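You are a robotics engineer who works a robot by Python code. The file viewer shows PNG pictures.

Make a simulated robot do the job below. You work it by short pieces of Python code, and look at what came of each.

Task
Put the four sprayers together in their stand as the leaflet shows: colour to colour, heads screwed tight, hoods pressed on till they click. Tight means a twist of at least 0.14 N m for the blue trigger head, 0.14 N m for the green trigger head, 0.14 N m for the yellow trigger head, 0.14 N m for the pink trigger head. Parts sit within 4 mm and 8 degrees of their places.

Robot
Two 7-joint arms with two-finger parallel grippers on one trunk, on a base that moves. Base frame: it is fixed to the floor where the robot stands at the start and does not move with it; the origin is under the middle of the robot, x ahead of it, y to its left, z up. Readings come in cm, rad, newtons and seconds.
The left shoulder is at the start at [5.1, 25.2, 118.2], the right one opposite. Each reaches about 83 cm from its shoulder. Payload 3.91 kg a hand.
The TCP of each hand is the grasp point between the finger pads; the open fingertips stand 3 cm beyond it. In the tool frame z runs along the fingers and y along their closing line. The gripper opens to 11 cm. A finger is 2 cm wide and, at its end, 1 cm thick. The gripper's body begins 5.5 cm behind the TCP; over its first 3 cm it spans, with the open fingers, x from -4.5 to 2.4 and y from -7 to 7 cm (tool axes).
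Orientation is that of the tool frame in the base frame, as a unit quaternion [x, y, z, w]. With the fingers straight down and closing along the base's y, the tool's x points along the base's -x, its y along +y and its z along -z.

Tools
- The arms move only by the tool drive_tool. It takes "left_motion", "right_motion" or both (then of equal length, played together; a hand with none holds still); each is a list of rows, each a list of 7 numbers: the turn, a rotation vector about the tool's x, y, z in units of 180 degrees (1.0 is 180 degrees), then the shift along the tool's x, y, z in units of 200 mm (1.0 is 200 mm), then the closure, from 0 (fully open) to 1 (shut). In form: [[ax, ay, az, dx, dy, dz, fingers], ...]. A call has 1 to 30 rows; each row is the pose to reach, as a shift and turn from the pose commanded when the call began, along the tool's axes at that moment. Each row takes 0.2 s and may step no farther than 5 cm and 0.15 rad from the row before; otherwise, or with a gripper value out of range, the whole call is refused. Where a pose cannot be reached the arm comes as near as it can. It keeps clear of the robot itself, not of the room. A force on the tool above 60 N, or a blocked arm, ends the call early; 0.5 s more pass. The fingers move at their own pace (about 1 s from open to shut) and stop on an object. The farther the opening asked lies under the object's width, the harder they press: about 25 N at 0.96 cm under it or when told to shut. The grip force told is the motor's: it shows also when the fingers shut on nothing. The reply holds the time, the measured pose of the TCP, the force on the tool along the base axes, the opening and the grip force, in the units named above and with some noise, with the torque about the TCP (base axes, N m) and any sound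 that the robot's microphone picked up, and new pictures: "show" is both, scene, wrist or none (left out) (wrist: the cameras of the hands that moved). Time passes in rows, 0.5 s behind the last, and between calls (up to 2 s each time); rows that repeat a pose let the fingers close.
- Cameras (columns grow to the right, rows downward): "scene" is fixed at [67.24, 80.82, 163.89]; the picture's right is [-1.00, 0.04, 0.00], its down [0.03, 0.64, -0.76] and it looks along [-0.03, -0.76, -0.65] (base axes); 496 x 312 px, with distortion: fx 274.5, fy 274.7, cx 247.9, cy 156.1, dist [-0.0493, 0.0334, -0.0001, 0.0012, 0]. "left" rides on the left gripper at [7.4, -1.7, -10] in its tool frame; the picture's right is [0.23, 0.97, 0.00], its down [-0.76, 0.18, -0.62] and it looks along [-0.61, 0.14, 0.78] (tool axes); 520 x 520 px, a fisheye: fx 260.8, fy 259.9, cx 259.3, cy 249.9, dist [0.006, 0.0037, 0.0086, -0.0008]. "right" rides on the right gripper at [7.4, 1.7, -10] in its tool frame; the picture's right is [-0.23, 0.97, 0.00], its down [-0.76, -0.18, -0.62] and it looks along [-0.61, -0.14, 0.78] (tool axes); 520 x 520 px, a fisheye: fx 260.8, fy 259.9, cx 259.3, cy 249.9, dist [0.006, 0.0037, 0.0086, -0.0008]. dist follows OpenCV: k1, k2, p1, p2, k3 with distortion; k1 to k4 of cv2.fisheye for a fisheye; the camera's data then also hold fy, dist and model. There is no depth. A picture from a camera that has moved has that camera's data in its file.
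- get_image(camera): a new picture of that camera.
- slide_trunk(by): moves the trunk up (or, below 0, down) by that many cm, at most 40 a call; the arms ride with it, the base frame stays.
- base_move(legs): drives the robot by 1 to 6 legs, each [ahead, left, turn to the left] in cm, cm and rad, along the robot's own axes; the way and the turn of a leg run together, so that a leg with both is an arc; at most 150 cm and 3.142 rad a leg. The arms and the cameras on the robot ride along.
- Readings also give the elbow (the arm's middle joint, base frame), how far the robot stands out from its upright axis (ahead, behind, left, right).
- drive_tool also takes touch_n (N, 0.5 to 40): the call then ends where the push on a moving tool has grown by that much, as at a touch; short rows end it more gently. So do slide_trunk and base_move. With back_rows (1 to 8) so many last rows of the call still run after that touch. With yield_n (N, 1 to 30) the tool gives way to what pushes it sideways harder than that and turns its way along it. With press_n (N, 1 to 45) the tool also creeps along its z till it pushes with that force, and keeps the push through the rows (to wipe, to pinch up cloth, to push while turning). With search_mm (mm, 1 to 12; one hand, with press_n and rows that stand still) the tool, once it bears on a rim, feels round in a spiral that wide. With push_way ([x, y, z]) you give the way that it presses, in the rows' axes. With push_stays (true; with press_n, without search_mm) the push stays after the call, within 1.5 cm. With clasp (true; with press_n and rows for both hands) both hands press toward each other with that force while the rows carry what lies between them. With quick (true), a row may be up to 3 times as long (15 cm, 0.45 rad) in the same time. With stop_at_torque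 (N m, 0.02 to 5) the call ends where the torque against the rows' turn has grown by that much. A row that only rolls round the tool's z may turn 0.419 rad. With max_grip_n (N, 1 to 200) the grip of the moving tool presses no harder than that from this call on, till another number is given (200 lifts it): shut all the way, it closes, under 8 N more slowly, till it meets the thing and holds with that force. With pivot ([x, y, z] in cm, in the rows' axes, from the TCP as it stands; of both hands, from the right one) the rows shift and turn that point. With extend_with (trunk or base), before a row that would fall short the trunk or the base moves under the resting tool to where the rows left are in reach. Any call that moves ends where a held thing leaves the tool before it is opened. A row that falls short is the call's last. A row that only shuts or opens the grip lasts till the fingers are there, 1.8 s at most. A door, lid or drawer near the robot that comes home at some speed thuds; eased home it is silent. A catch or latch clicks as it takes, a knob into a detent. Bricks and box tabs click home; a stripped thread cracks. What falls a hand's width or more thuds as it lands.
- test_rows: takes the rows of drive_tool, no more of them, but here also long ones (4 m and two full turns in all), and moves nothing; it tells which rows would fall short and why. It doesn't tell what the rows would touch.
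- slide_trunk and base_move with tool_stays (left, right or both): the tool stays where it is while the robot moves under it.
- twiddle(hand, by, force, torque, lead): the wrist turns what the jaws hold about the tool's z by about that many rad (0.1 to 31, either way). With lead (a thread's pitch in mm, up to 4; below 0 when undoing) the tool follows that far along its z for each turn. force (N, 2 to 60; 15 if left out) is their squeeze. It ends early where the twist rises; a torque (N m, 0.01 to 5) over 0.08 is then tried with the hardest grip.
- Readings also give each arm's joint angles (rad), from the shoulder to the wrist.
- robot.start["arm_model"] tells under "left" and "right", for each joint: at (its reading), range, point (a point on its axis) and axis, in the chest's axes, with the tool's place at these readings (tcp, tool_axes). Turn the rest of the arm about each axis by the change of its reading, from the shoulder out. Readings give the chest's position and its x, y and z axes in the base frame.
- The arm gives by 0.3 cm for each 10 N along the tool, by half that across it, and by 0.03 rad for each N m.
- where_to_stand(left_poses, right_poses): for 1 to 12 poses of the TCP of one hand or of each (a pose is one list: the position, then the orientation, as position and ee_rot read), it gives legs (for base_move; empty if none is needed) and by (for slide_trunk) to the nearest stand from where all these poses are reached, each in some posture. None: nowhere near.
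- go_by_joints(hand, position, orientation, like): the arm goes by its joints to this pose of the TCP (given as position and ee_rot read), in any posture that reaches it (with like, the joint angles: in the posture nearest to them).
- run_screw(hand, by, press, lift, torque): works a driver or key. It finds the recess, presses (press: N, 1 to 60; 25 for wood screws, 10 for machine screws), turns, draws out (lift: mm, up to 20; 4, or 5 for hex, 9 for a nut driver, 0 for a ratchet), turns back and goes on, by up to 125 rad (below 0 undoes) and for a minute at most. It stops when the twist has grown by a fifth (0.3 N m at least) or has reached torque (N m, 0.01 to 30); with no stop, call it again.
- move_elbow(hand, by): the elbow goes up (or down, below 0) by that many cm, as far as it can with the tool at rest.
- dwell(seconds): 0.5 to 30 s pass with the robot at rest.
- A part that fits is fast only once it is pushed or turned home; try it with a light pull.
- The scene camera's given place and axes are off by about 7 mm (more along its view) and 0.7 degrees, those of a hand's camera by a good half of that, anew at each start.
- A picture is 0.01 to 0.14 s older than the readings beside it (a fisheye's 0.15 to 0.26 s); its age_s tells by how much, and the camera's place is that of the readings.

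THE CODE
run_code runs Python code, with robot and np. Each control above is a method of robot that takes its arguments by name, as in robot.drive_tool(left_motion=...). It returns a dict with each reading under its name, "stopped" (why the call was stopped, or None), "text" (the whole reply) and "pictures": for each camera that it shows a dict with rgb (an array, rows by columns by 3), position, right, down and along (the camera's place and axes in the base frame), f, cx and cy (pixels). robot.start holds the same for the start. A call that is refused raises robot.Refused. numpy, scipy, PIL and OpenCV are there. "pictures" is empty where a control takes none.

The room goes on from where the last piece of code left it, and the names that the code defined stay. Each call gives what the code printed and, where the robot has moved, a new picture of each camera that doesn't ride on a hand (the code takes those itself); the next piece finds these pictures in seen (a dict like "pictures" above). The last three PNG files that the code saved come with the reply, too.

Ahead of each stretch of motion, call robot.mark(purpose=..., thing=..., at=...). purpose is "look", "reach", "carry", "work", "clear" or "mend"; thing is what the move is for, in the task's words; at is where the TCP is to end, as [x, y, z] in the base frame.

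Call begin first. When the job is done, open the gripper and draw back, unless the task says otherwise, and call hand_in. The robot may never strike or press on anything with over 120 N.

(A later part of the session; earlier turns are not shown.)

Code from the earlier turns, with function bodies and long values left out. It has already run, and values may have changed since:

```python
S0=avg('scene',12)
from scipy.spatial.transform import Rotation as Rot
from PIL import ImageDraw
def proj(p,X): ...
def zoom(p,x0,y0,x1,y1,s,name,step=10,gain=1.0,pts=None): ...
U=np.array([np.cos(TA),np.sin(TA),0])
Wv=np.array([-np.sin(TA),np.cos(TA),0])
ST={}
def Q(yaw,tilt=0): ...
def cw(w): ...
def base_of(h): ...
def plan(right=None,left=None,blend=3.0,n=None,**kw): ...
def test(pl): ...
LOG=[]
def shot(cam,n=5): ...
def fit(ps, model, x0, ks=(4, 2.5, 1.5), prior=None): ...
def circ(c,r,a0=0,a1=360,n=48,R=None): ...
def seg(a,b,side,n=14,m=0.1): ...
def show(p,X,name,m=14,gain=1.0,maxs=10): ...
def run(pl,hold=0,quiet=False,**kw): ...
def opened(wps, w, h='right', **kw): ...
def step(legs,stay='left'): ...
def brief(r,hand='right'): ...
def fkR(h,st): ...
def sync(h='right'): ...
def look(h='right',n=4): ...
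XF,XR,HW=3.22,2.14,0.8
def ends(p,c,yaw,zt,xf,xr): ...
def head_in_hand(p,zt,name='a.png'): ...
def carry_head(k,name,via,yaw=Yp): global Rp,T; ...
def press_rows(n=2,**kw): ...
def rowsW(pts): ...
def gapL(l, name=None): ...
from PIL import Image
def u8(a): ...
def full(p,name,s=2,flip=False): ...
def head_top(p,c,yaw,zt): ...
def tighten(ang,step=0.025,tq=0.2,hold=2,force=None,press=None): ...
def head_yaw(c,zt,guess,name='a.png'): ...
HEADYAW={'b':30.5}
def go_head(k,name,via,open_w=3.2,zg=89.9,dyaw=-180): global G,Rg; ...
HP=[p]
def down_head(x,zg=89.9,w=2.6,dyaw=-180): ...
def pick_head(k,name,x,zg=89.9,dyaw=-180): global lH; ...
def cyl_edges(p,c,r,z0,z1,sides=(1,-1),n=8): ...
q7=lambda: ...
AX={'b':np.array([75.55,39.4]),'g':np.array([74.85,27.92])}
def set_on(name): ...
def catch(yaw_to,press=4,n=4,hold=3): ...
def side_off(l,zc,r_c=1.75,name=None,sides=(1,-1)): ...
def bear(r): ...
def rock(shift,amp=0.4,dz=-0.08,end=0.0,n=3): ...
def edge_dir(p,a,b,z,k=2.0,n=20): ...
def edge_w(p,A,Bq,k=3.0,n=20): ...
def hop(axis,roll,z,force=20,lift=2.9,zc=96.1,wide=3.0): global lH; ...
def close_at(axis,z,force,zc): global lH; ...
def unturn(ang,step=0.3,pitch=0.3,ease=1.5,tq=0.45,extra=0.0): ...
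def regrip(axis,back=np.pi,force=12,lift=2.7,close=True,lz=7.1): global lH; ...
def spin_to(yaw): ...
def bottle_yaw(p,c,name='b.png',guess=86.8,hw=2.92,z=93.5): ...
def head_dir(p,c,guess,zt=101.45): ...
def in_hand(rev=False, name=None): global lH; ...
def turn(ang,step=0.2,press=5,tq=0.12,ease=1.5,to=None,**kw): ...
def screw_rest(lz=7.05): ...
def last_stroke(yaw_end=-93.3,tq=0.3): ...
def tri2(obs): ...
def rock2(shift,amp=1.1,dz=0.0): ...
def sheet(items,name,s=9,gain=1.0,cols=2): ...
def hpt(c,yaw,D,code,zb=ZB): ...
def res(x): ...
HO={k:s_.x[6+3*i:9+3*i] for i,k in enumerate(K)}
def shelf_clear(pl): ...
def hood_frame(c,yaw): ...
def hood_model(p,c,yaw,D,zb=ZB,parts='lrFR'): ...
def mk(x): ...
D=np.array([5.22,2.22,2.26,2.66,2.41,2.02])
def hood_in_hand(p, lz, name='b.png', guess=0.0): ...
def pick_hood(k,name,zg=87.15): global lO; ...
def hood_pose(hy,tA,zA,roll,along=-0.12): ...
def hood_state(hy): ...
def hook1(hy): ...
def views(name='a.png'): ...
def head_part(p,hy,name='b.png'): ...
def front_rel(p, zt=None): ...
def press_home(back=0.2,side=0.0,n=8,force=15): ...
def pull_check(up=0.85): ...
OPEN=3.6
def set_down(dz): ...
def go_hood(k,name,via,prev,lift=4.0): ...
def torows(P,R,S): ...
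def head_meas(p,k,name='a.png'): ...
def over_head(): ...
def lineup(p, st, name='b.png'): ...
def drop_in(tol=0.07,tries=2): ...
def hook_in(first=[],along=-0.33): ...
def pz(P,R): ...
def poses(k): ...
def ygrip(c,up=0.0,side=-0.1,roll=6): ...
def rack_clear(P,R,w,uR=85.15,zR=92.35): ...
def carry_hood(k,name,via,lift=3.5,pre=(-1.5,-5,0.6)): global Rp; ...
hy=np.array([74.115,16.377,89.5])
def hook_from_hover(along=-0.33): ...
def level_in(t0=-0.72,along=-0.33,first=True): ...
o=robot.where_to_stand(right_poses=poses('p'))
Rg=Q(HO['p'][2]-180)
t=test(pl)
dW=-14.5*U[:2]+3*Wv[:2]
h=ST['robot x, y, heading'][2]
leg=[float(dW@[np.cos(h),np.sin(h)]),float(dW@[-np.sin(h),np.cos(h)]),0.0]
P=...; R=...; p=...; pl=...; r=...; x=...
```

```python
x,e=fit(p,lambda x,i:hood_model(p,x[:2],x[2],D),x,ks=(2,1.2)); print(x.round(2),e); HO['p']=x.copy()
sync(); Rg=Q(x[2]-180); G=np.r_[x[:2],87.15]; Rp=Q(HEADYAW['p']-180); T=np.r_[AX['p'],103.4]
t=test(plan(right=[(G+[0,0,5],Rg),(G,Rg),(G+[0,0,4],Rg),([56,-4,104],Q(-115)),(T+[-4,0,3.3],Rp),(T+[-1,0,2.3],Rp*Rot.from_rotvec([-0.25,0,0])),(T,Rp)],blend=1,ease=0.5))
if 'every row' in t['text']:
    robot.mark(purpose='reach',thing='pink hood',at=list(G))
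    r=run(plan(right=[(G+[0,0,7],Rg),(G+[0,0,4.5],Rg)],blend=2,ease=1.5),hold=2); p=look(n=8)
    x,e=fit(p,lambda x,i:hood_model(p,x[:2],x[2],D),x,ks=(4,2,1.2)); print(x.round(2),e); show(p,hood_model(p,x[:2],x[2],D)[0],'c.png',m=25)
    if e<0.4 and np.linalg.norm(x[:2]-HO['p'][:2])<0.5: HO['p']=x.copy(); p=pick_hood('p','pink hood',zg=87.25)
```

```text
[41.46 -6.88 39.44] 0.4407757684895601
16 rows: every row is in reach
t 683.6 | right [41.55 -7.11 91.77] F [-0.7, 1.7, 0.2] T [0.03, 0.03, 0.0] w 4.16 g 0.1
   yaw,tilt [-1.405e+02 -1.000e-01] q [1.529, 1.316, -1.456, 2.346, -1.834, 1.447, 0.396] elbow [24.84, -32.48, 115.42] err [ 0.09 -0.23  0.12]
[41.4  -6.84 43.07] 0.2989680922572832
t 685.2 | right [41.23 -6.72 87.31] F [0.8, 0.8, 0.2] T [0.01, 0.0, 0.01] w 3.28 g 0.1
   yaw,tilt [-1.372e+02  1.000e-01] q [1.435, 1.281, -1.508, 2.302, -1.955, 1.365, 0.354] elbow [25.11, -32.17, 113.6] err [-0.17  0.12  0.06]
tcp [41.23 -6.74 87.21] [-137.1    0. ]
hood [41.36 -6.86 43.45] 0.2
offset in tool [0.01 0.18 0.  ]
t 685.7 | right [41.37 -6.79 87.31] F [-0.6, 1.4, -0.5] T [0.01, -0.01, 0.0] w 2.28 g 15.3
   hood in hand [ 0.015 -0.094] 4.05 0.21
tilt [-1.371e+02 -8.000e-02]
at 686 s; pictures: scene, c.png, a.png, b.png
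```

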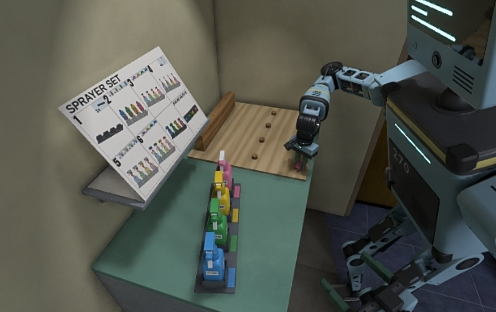

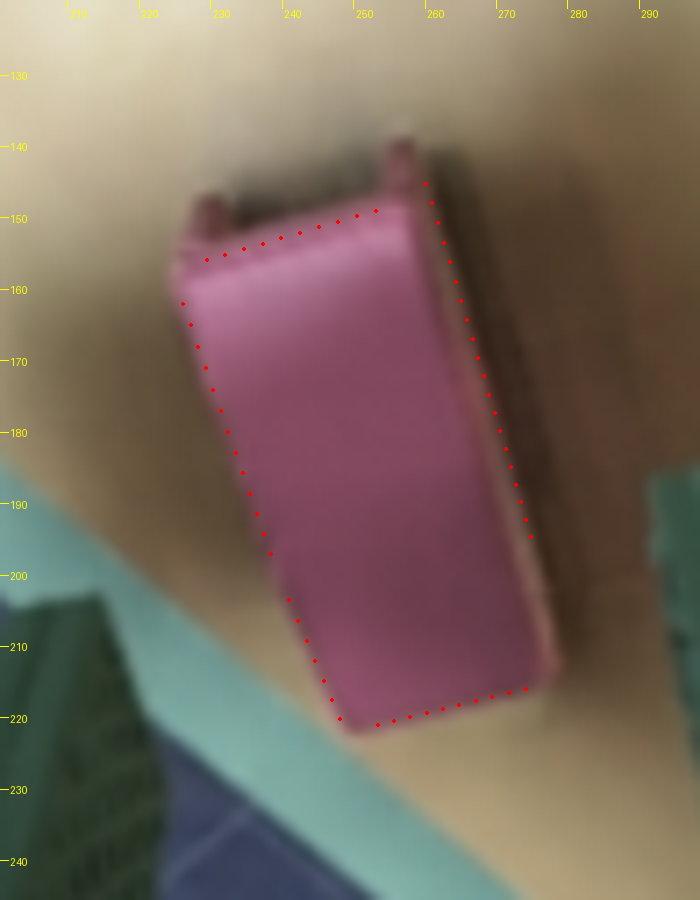

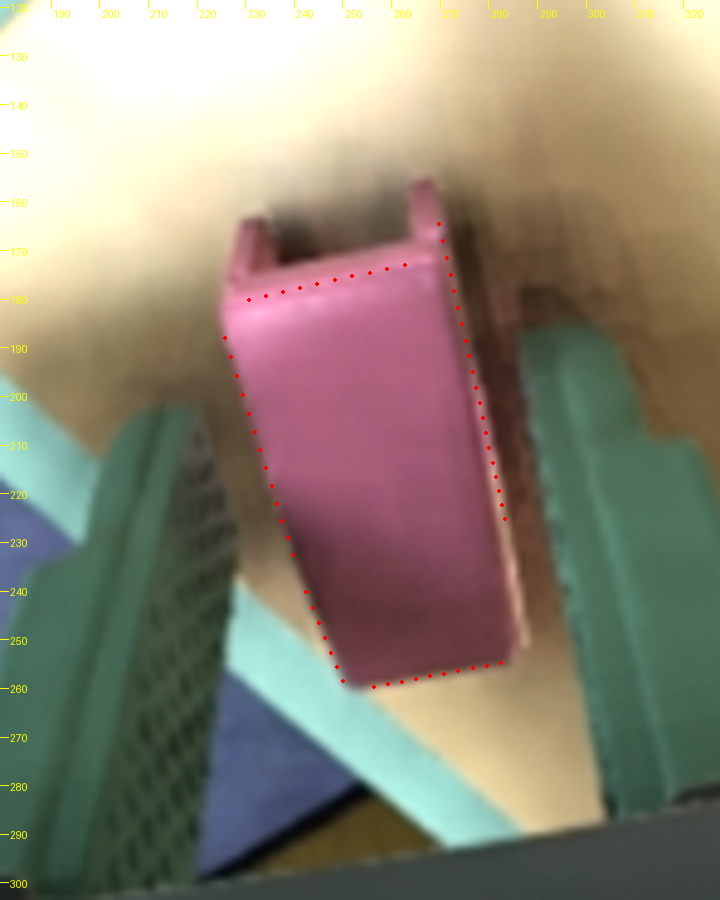

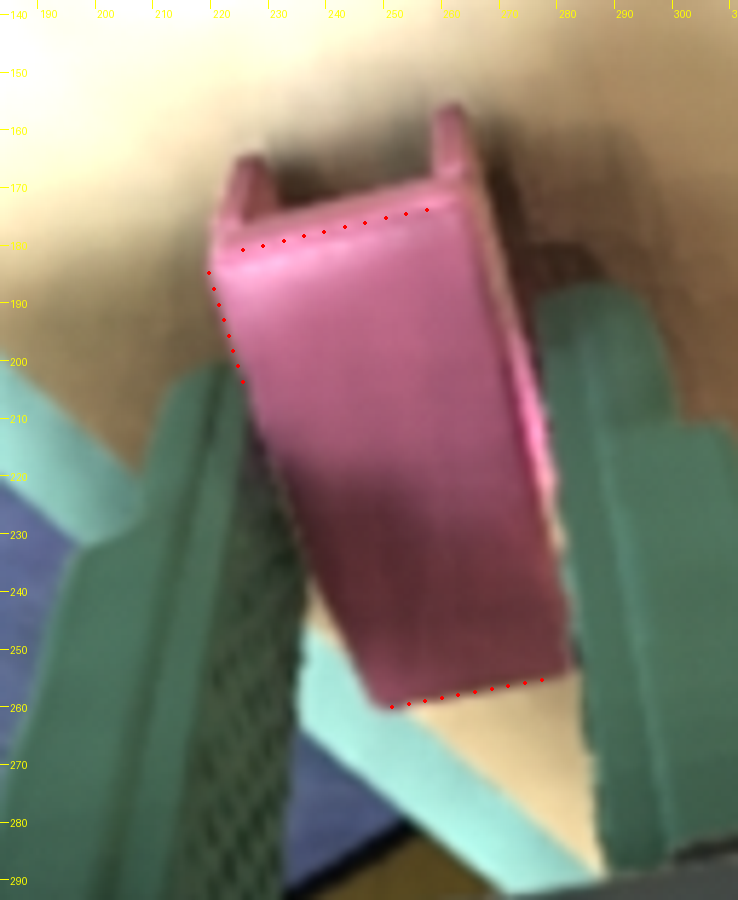

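```python
p=look(n=8); lO=hood_in_hand(p,4.05,name='c.png'); ZT=101.75
if abs(lO[0])<0.3 and ST['right_width']<2.35:
    lO[1]=-0.02
    res_=carry_hood('p','pink hood',[([52,-5,101],Q(-120))],lift=4.0,pre=(-5,-1.5,0.4))
```

```text
hood in hand [ 0.013 -0.095] 4.05 0.21
12 rows: every row is in reach
clear [ 8.1 23.5]
t 688.6 | right [ 69.86   4.16 106.86] F [-0.3, 0.0, 0.7] T [0.0, 0.01, 0.0] w 2.24 g 19.9
   yaw,tilt [-93.2  -0. ] q [1.944, 0.473, -1.375, 1.117, -1.651, 1.756, -0.829] elbow [44.49, -12.73, 120.04] err [0.28 0.05 0.16]
head [73.475  4.686 86.389] 0.3 free z [ 73.501   4.608  86.412 101.536] 0.13
   hood in hand [ 0.058 -0.02 ] 4.05 0.3
at 689 s; pictures: scene, c.png, b.png, a.png
```

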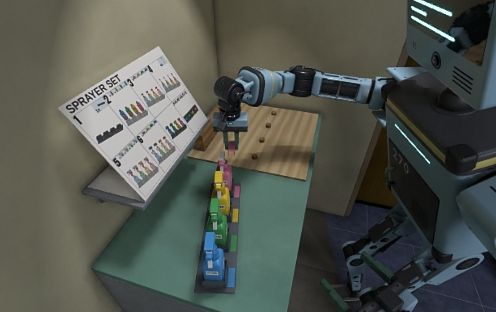

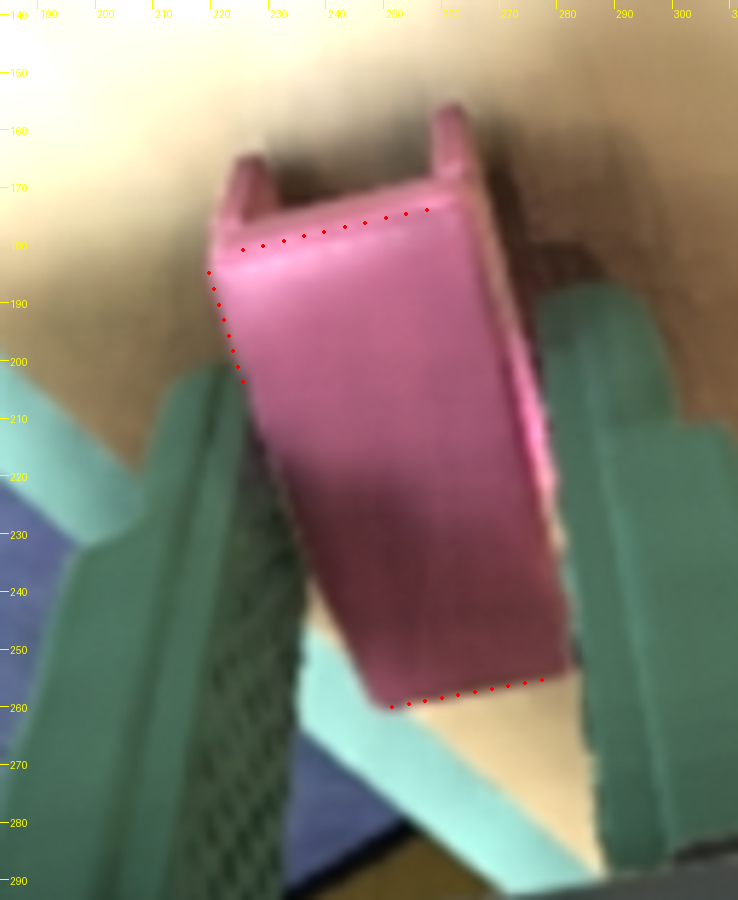

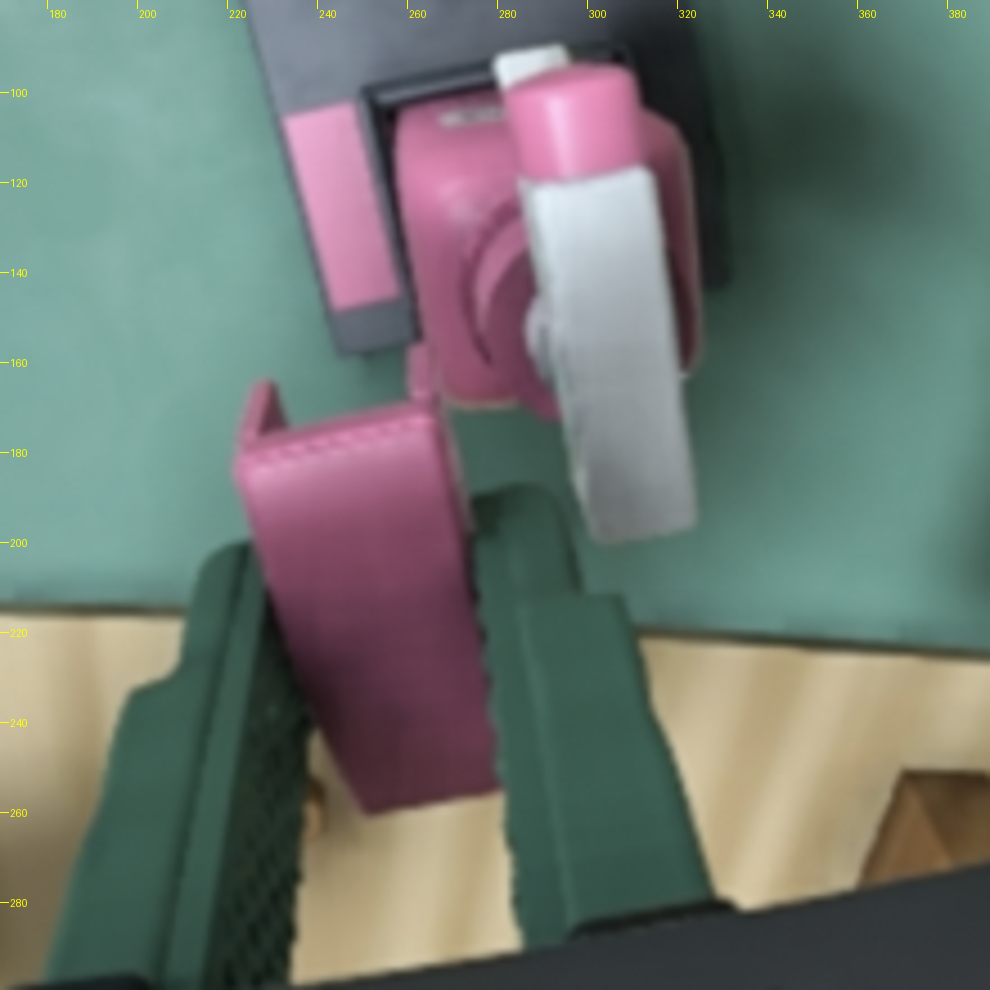

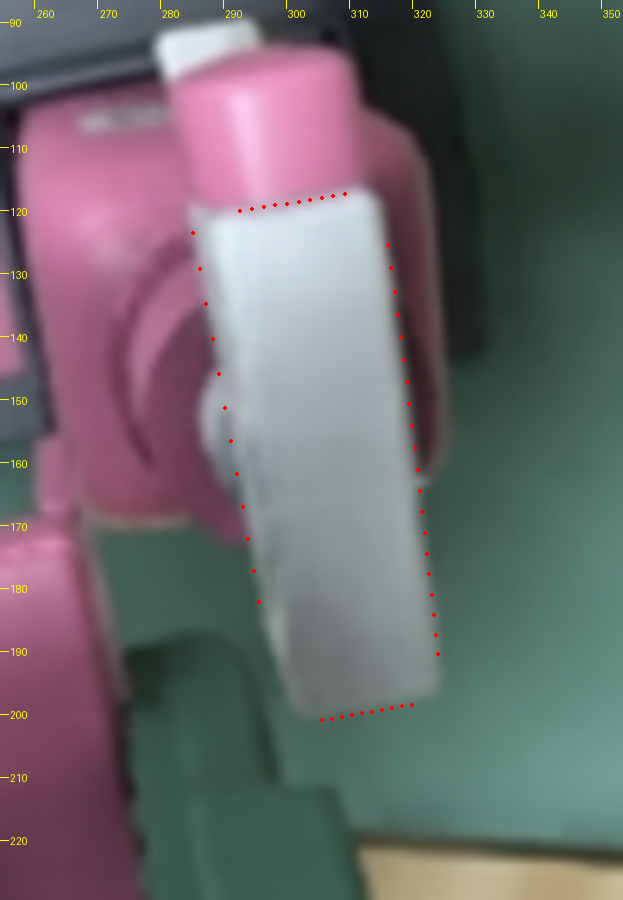

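```python
hy=np.array([73.48,4.66,86.5]); lO=np.array([0.0,-0.02,4.05]); ZT=101.74
r,st=hook_from_hover(); l,p=views()
```

```text
7 rows: every row is in reach
t 690.4 | right [ 72.26   4.25 105.82] F [-0.7, -0.8, -0.2] T [0.01, 0.04, 0.0] w 2.24 g 19.3
   along, tA, zA, zB, dyaw, pitch [-0.58 -0.99 -0.03  0.37  0.09  0.02]
at 690 s; pictures: scene, a.png
```

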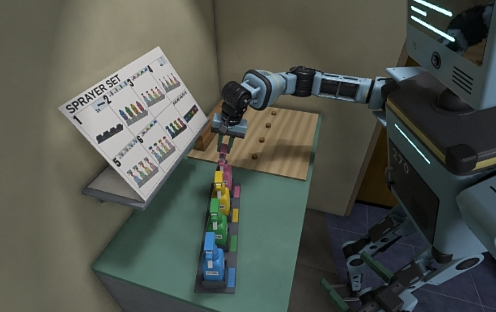

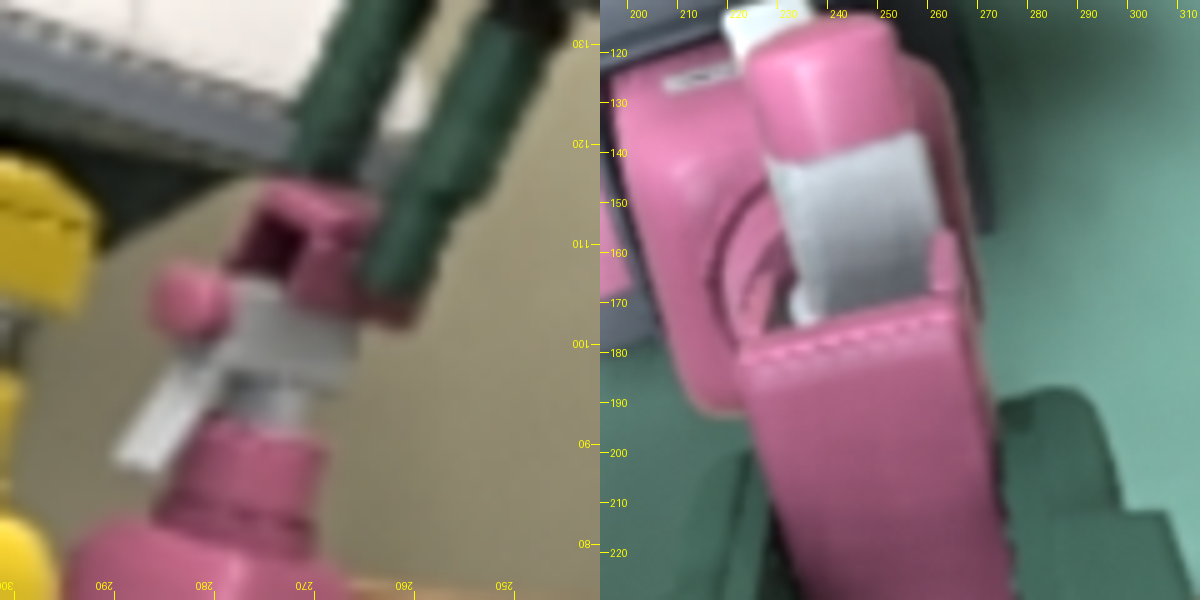

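```python
l=shot('left',14); P,R=fkR('right',ST); f,s=hood_frame(0,hy[2]); c=np.round(proj(l,[*hy[:2],ZT])[0]).astype(int)
Hh=[P+R.apply(lO+[x,y,-z]) for x,y,z in((2.72,-1.15,0),(2.72,1.15,0),(-2.62,-1.15,0),(0,-1.15,0),(2.62,-1.1,2.41),(2.62,1.1,2.41))]
Hd=[np.r_[hy[:2],z]+x*f+y*s for x in(-XR,0.5,XF) for y in(0.8,) for z in(ZT,ZT-2.0)]
im=zoom(l,c[0]-20,c[1]-20,c[0]+20,c[1]+20,24,'a.png',gain=1.5,pts=proj(l,np.array(Hd))); d=ImageDraw.Draw(im)
for u_,v_ in proj(l,np.array(Hh)):
    X=(u_-c[0]+20.5)*24;Y=(v_-c[1]+20.5)*24; d.ellipse([X-3,Y-3,X+3,Y+3],fill=(0,255,255))
for u_,v_ in proj(l,np.array(Hd)):
    X=(u_-c[0]+20.5)*24;Y=(v_-c[1]+20.5)*24; d.ellipse([X-3,Y-3,X+3,Y+3],fill=(255,0,0))
im.rotate(180).save('a.png'); print(np.linalg.norm(proj(l,[*hy[:2],ZT])-proj(l,[*hy[:2],ZT-1]))*24,'px per cm')
```

```text
93.8038106360274 px per cm
at 690 s; pictures: a.png
```

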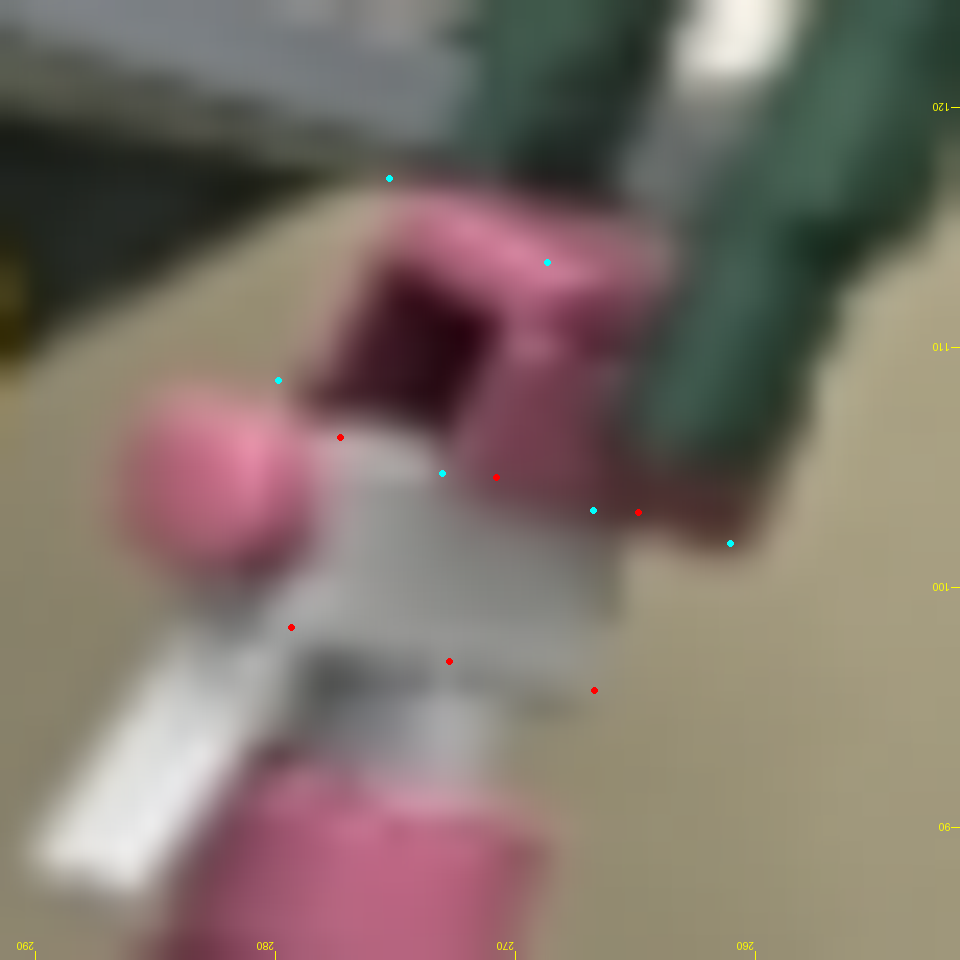

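```python
ZT=101.93
robot.mark(purpose='work',thing='pink hood',at=list(hood_pose(hy,-0.83,-1.85,0,0.05)[0]))
r,st=level_in(-0.75); l,p=views(); a1=front_rel(p,101.75)
```

```text
t 692.6 | right [ 73.31   5.19 104.59] F [0.8, -1.3, -1.2] T [0.0, 0.02, -0.02] w 2.24 g 19.7
   yaw,tilt [-93.7   0.1] q [1.932, 0.335, -1.391, 0.846, -1.691, 1.705, -0.956] elbow [45.49, -8.35, 119.63] err [-0.2   0.39 -0.19]
   along, tA, zA, zB, dyaw, pitch [ 0.34 -0.97 -1.26 -1.26 -0.27 -0.  ]
   head front is 3.003 ahead of the hood centre (score 0.20)
at 693 s; pictures: scene, a.png
```

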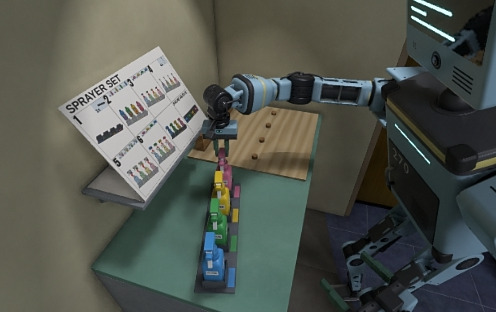

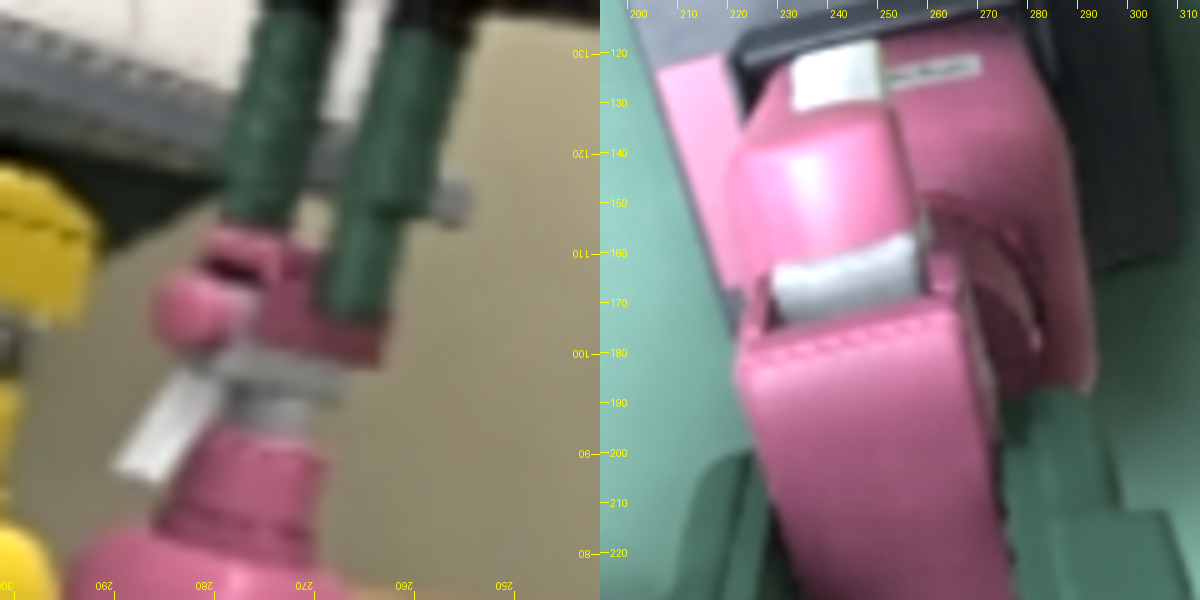

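```python
r=press_home(0.22,0.12)
l,p=views('b.png')
if 'snap' in r['text'] or 'click' in r['text']: st=pull_check(0.95)
```

```text
t 694.4 | right [ 73.28   4.98 104.16] F [0.2, 1.2, 14.3] T [0.05, 0.03, -0.02] w 2.24 g 19.6
   >> heard: snap
   along, tA, zA, zB, dyaw, pitch [ 0.26 -1.06 -1.99 -1.98 -0.28  0.24]
['heard: snap']
   head front is 2.999 ahead of the hood centre (score 0.24)
t 695.8 | right [ 73.41   4.92 104.2 ] F [0.1, 1.8, -1.5] T [0.29, 0.02, 0.03] w 2.24 g 19.5
   yaw,tilt [-93.7  -0.6] q [1.925, 0.339, -1.389, 0.841, -1.689, 1.693, -0.965] elbow [45.63, -8.46, 119.45] err [ 0.15  0.   -0.74]
   along, tA, zA, zB, dyaw, pitch [ 0.16 -0.83 -1.65 -1.64 -0.25  0.55]
   mean force [-0.3, 1.31, -1.63]
   head front is 2.984 ahead of the hood centre (score 0.24)
at 696 s; pictures: scene, b.png, a.png
```

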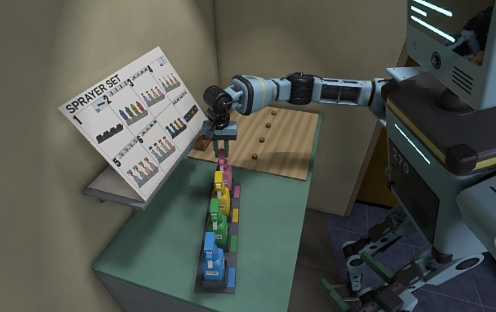

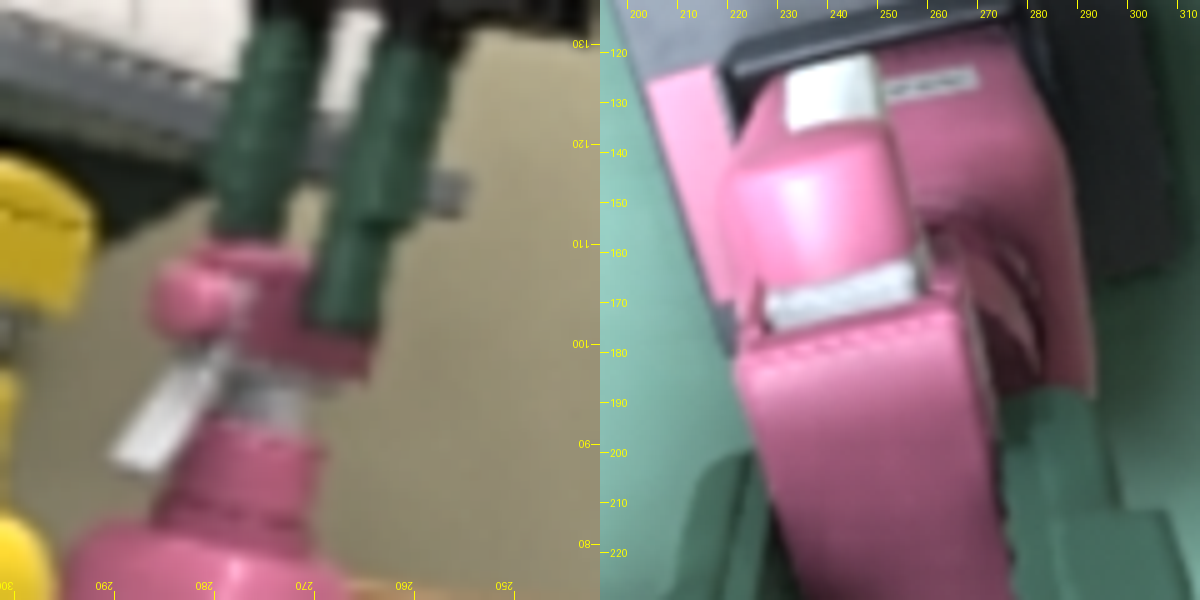

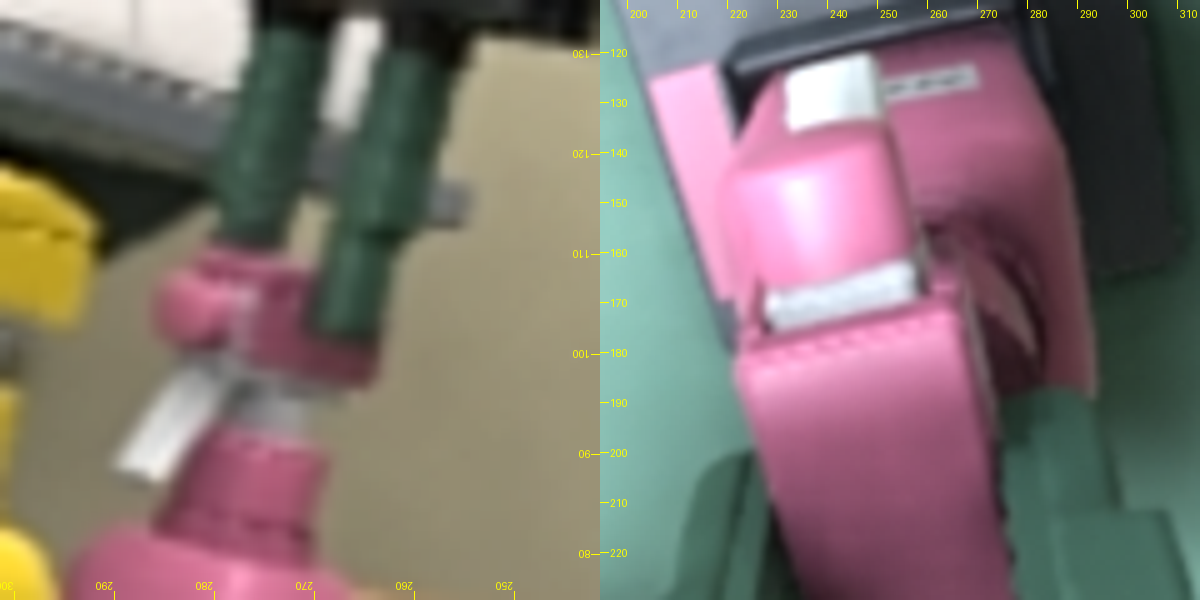

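```python
P,R=sync(); robot.mark(purpose='clear',thing='pink hood',at=[59,16,110])
r=set_down(-0.22); brief(r); P,R=base_of('right')
pl=opened([(P+[0,0,4.2],R),([66,8,109.5],Q(-93.4),cw(7)),([59,16,110],Q(-93.4),0.0)],OPEN,blend=2.5,ease=2.5); t=test(pl); print(shelf_clear(pl))
if 'every row' in t['text']:
    r=run(pl,hold=2)
p=look(n=12); l=shot('left',12); s=shot('scene',10)
full(p,'a.png')
c=np.round(proj(l,[74.5,22,94])[0]).astype(int); zoom(l,max(c[0]-85,0),0,c[0]+95,150,6,'b.png',gain=1.3).rotate(180).save('b.png')
zoom(s,175,140,265,305,7,'c.png')
```

```text
t 696.4 | right [ 73.48   4.79 104.12] F [0.0, 1.4, 2.5] T [0.3, 0.0, 0.03] w 2.24 g 19.7
9 rows: every row is in reach
[ 3.2 19.5]
t 699.0 | right [ 59.07  15.97 109.94] F [0.0, -0.2, 0.7] T [-0.02, 0.01, 0.02] w 10.98 g 0.0
   yaw,tilt [-93.2   0.7] q [2.058, 0.41, -1.459, 1.532, -1.464, 1.747, -0.33] elbow [45.08, -10.77, 123.69] err [ 0.07 -0.03 -0.06]
at 699 s; pictures: scene, a.png, b.png, c.png
```

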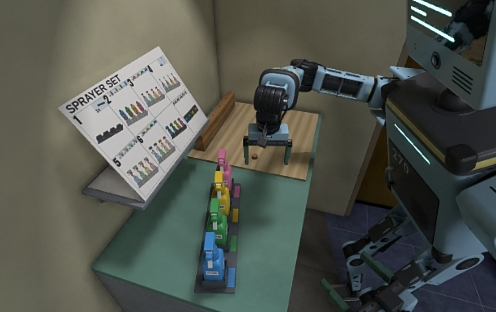

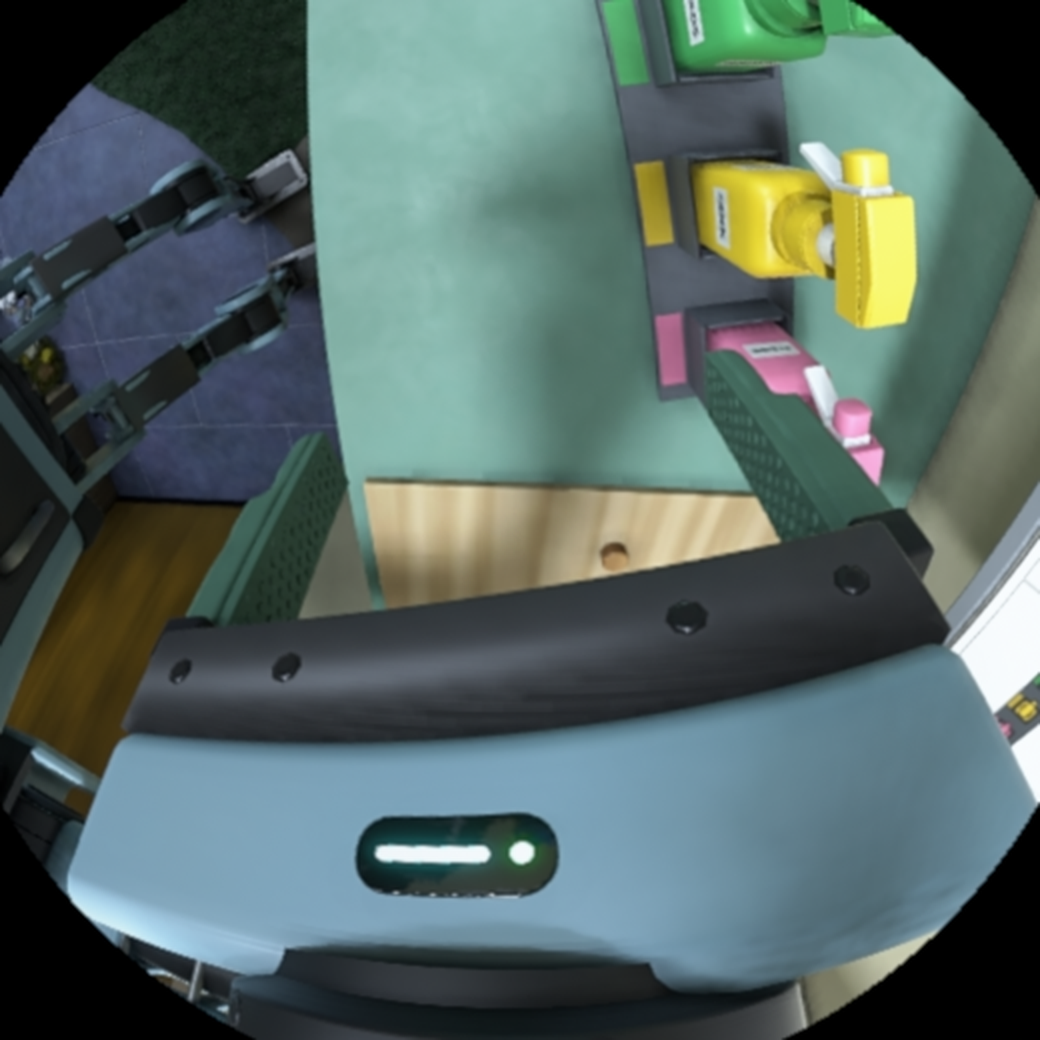

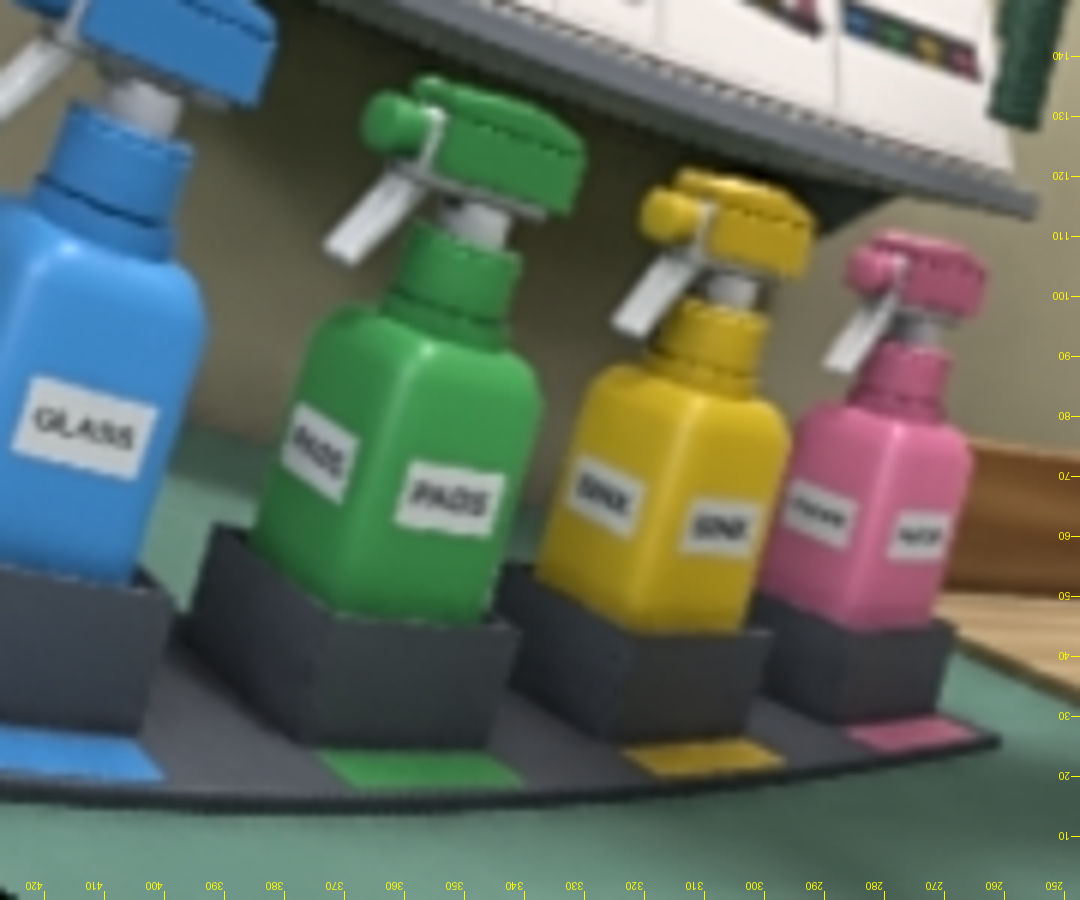

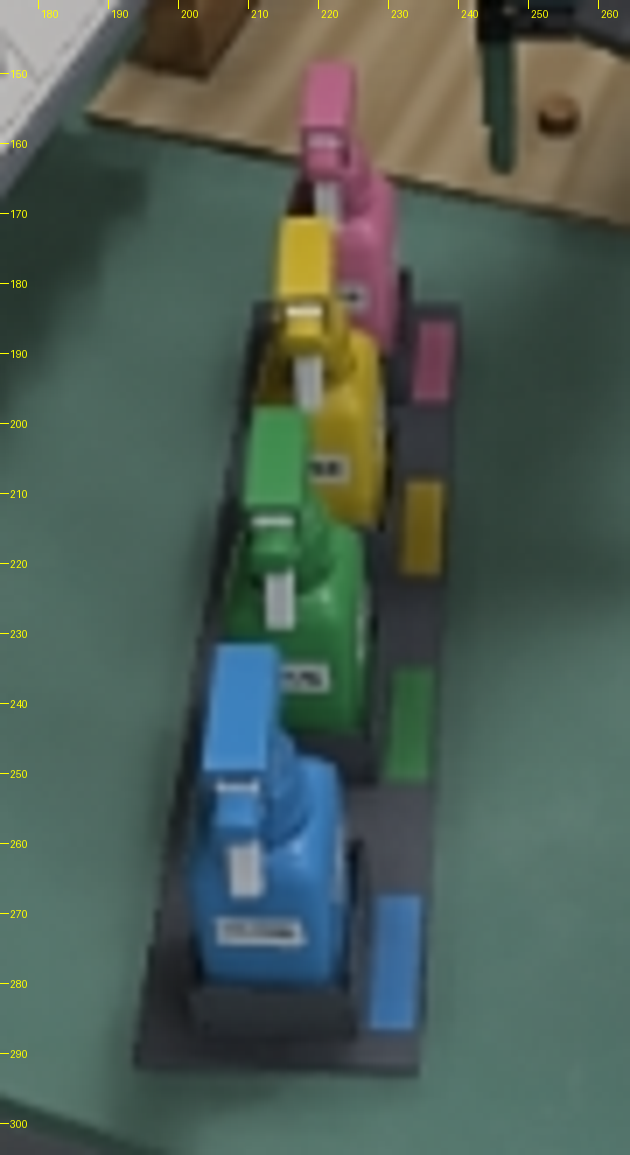

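```python
full(l,'a.png',flip=True)
pts=[]
for k in 'bgyp':
    f,s_=hood_frame(0,HEADYAW[k]); O=np.r_[AX[k],0]
    a=O+2.2*f+1.15*s_; b=O-2.2*f+1.15*s_
    y,e=fit(l,lambda y,i:circ([*AX[k],y[0]],1.75,np.degrees(np.arctan2(*(l['position'][:2]-AX[k])[::-1]))-50,np.degrees(np.arctan2(*(l['position'][:2]-AX[k])[::-1]))+50,14)[0:1]+(circ([*AX[k],y[0]+0.02],1.75,np.degrees(np.arctan2(*(l['position'][:2]-AX[k])[::-1]))-50,np.degrees(np.arctan2(*(l['position'][:2]-AX[k])[::-1]))+50,14)[0],),[98.1],ks=(2,1.2))
    m=lambda y,i:seg(O-0.5*f+[0,0,y[0]],O+1.8*f+[0,0,y[0]-0.18],[0,0,1],12)
    m2=lambda y,i:seg(O-0.5*f+1.0*s_+[0,0,y[0]],O+1.8*f+1.0*s_+[0,0,y[0]-0.18],[0,0,1],12)
    y2,e2=fit(l,m2,[102.55],ks=(2.5,1.2)); print(k,'collar top',y.round(2),round(e,2),'hood ridge',y2.round(2),round(e2,2)); pts.append(m2(y2,0)[0])
zoom(l,255,0,455,175,6,'b.png',gain=1.3,pts=proj(l,np.vstack(pts))).rotate(180).save('b.png')
W=Image.new('RGB',(992,1248)); W.paste(Image.fromarray(u8(S0['rgb'])).resize((992,624),Image.LANCZOS),(0,0)); W.paste(Image.fromarray(u8(s['rgb'])).resize((992,624),Image.LANCZOS),(0,624)); W.save('c.png')
print([ (r['time'],ln) for r in LOG for ln in r['text'].split('\n') if 'heard' in ln])
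```

```text
b collar top [98.26] 0.31 hood ridge [102.95] 0.1
g collar top [98.21] 0.21 hood ridge [102.99] 0.08
y collar top [98.31] 0.25 hood ridge [103.1] 0.09
p collar top [98.27] 0.35 hood ridge [102.56] 0.08
[(625.2, 'heard: snap'), (651.1, 'heard: snap'), (674.6, 'heard: snap'), (694.4, 'heard: snap')]
at 699 s; pictures: a.png, b.png, c.png
```

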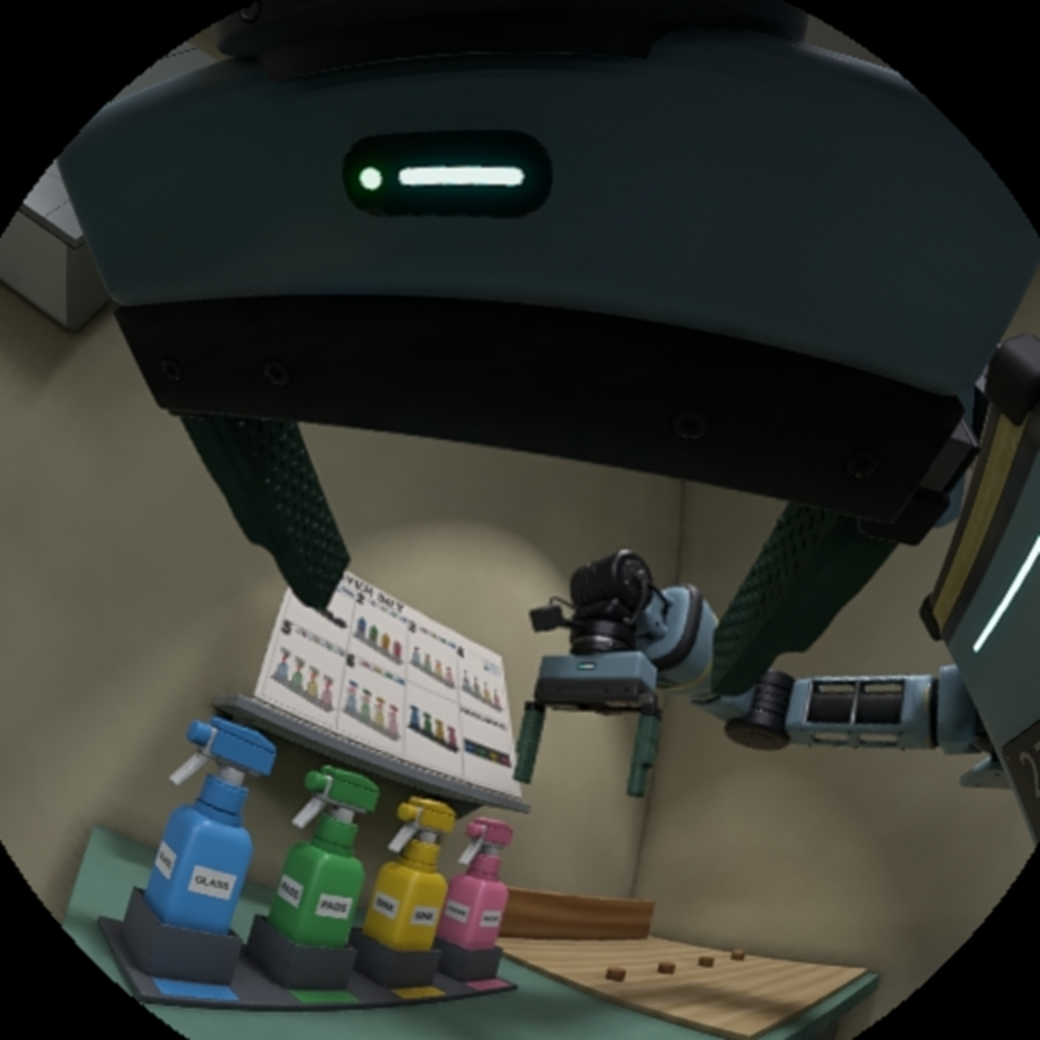

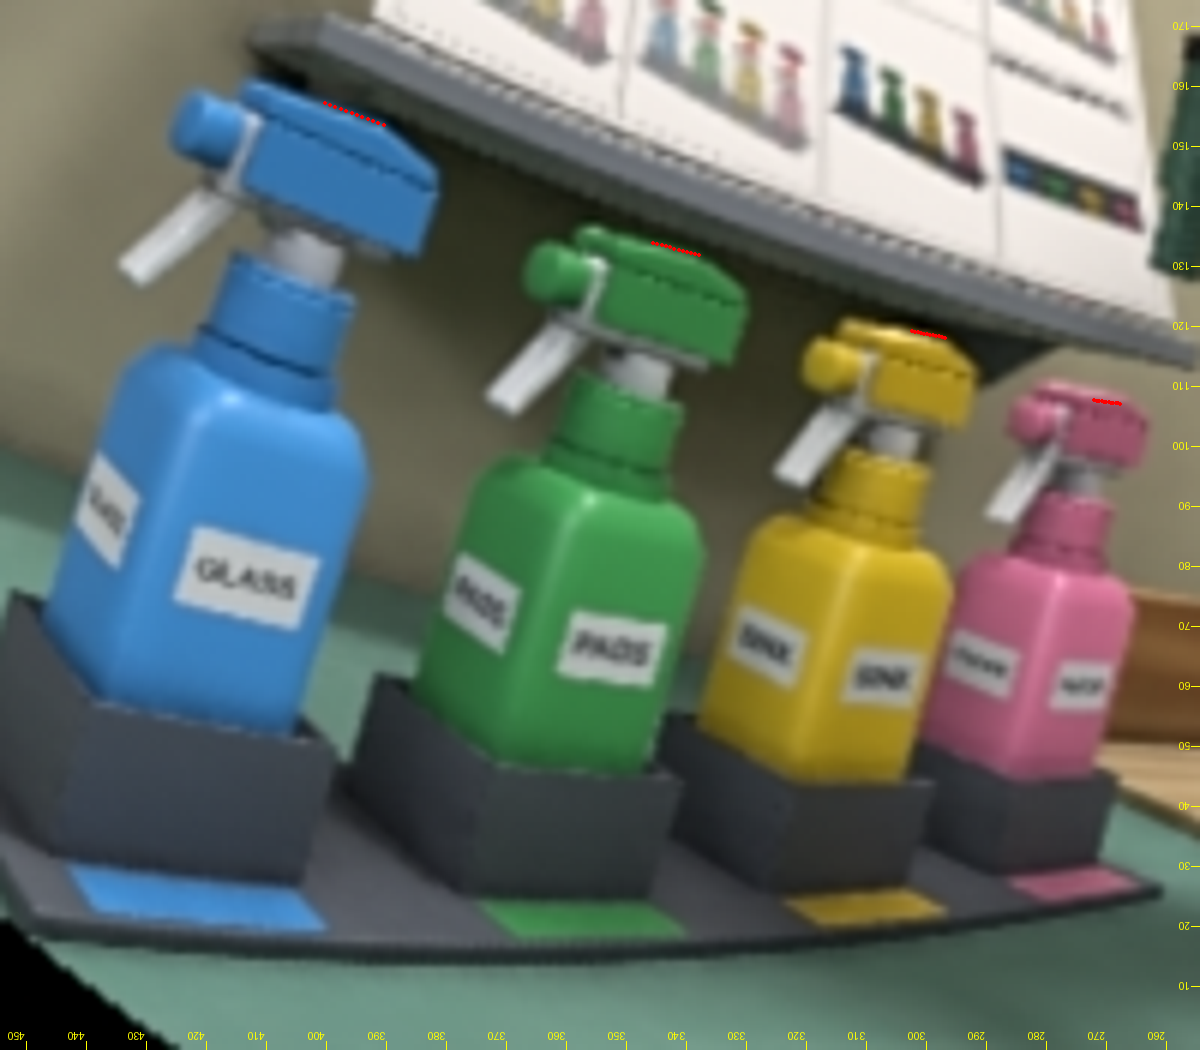

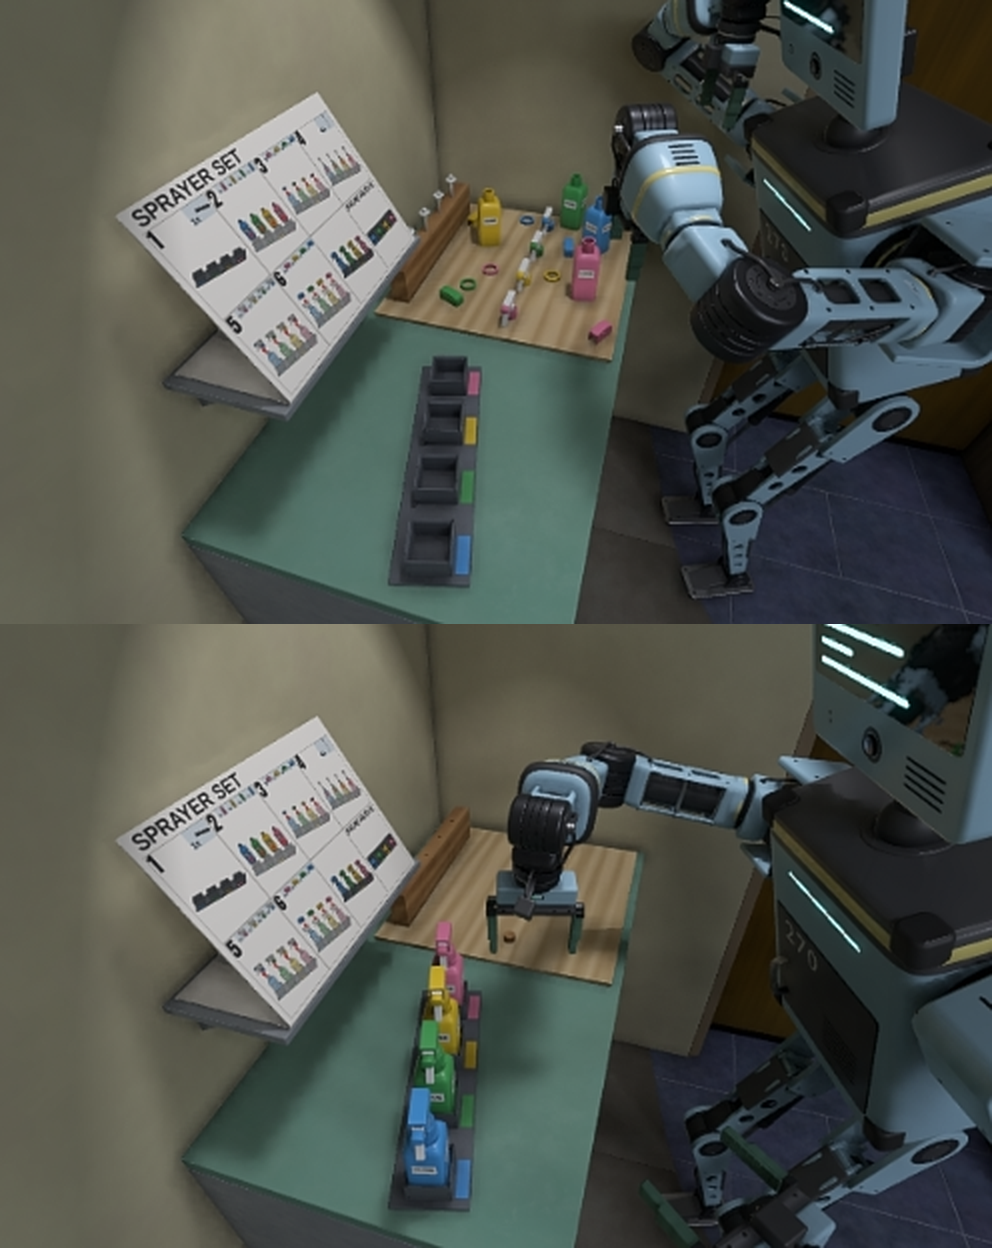

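Request:
hand_in()

```text
Handed in.
```

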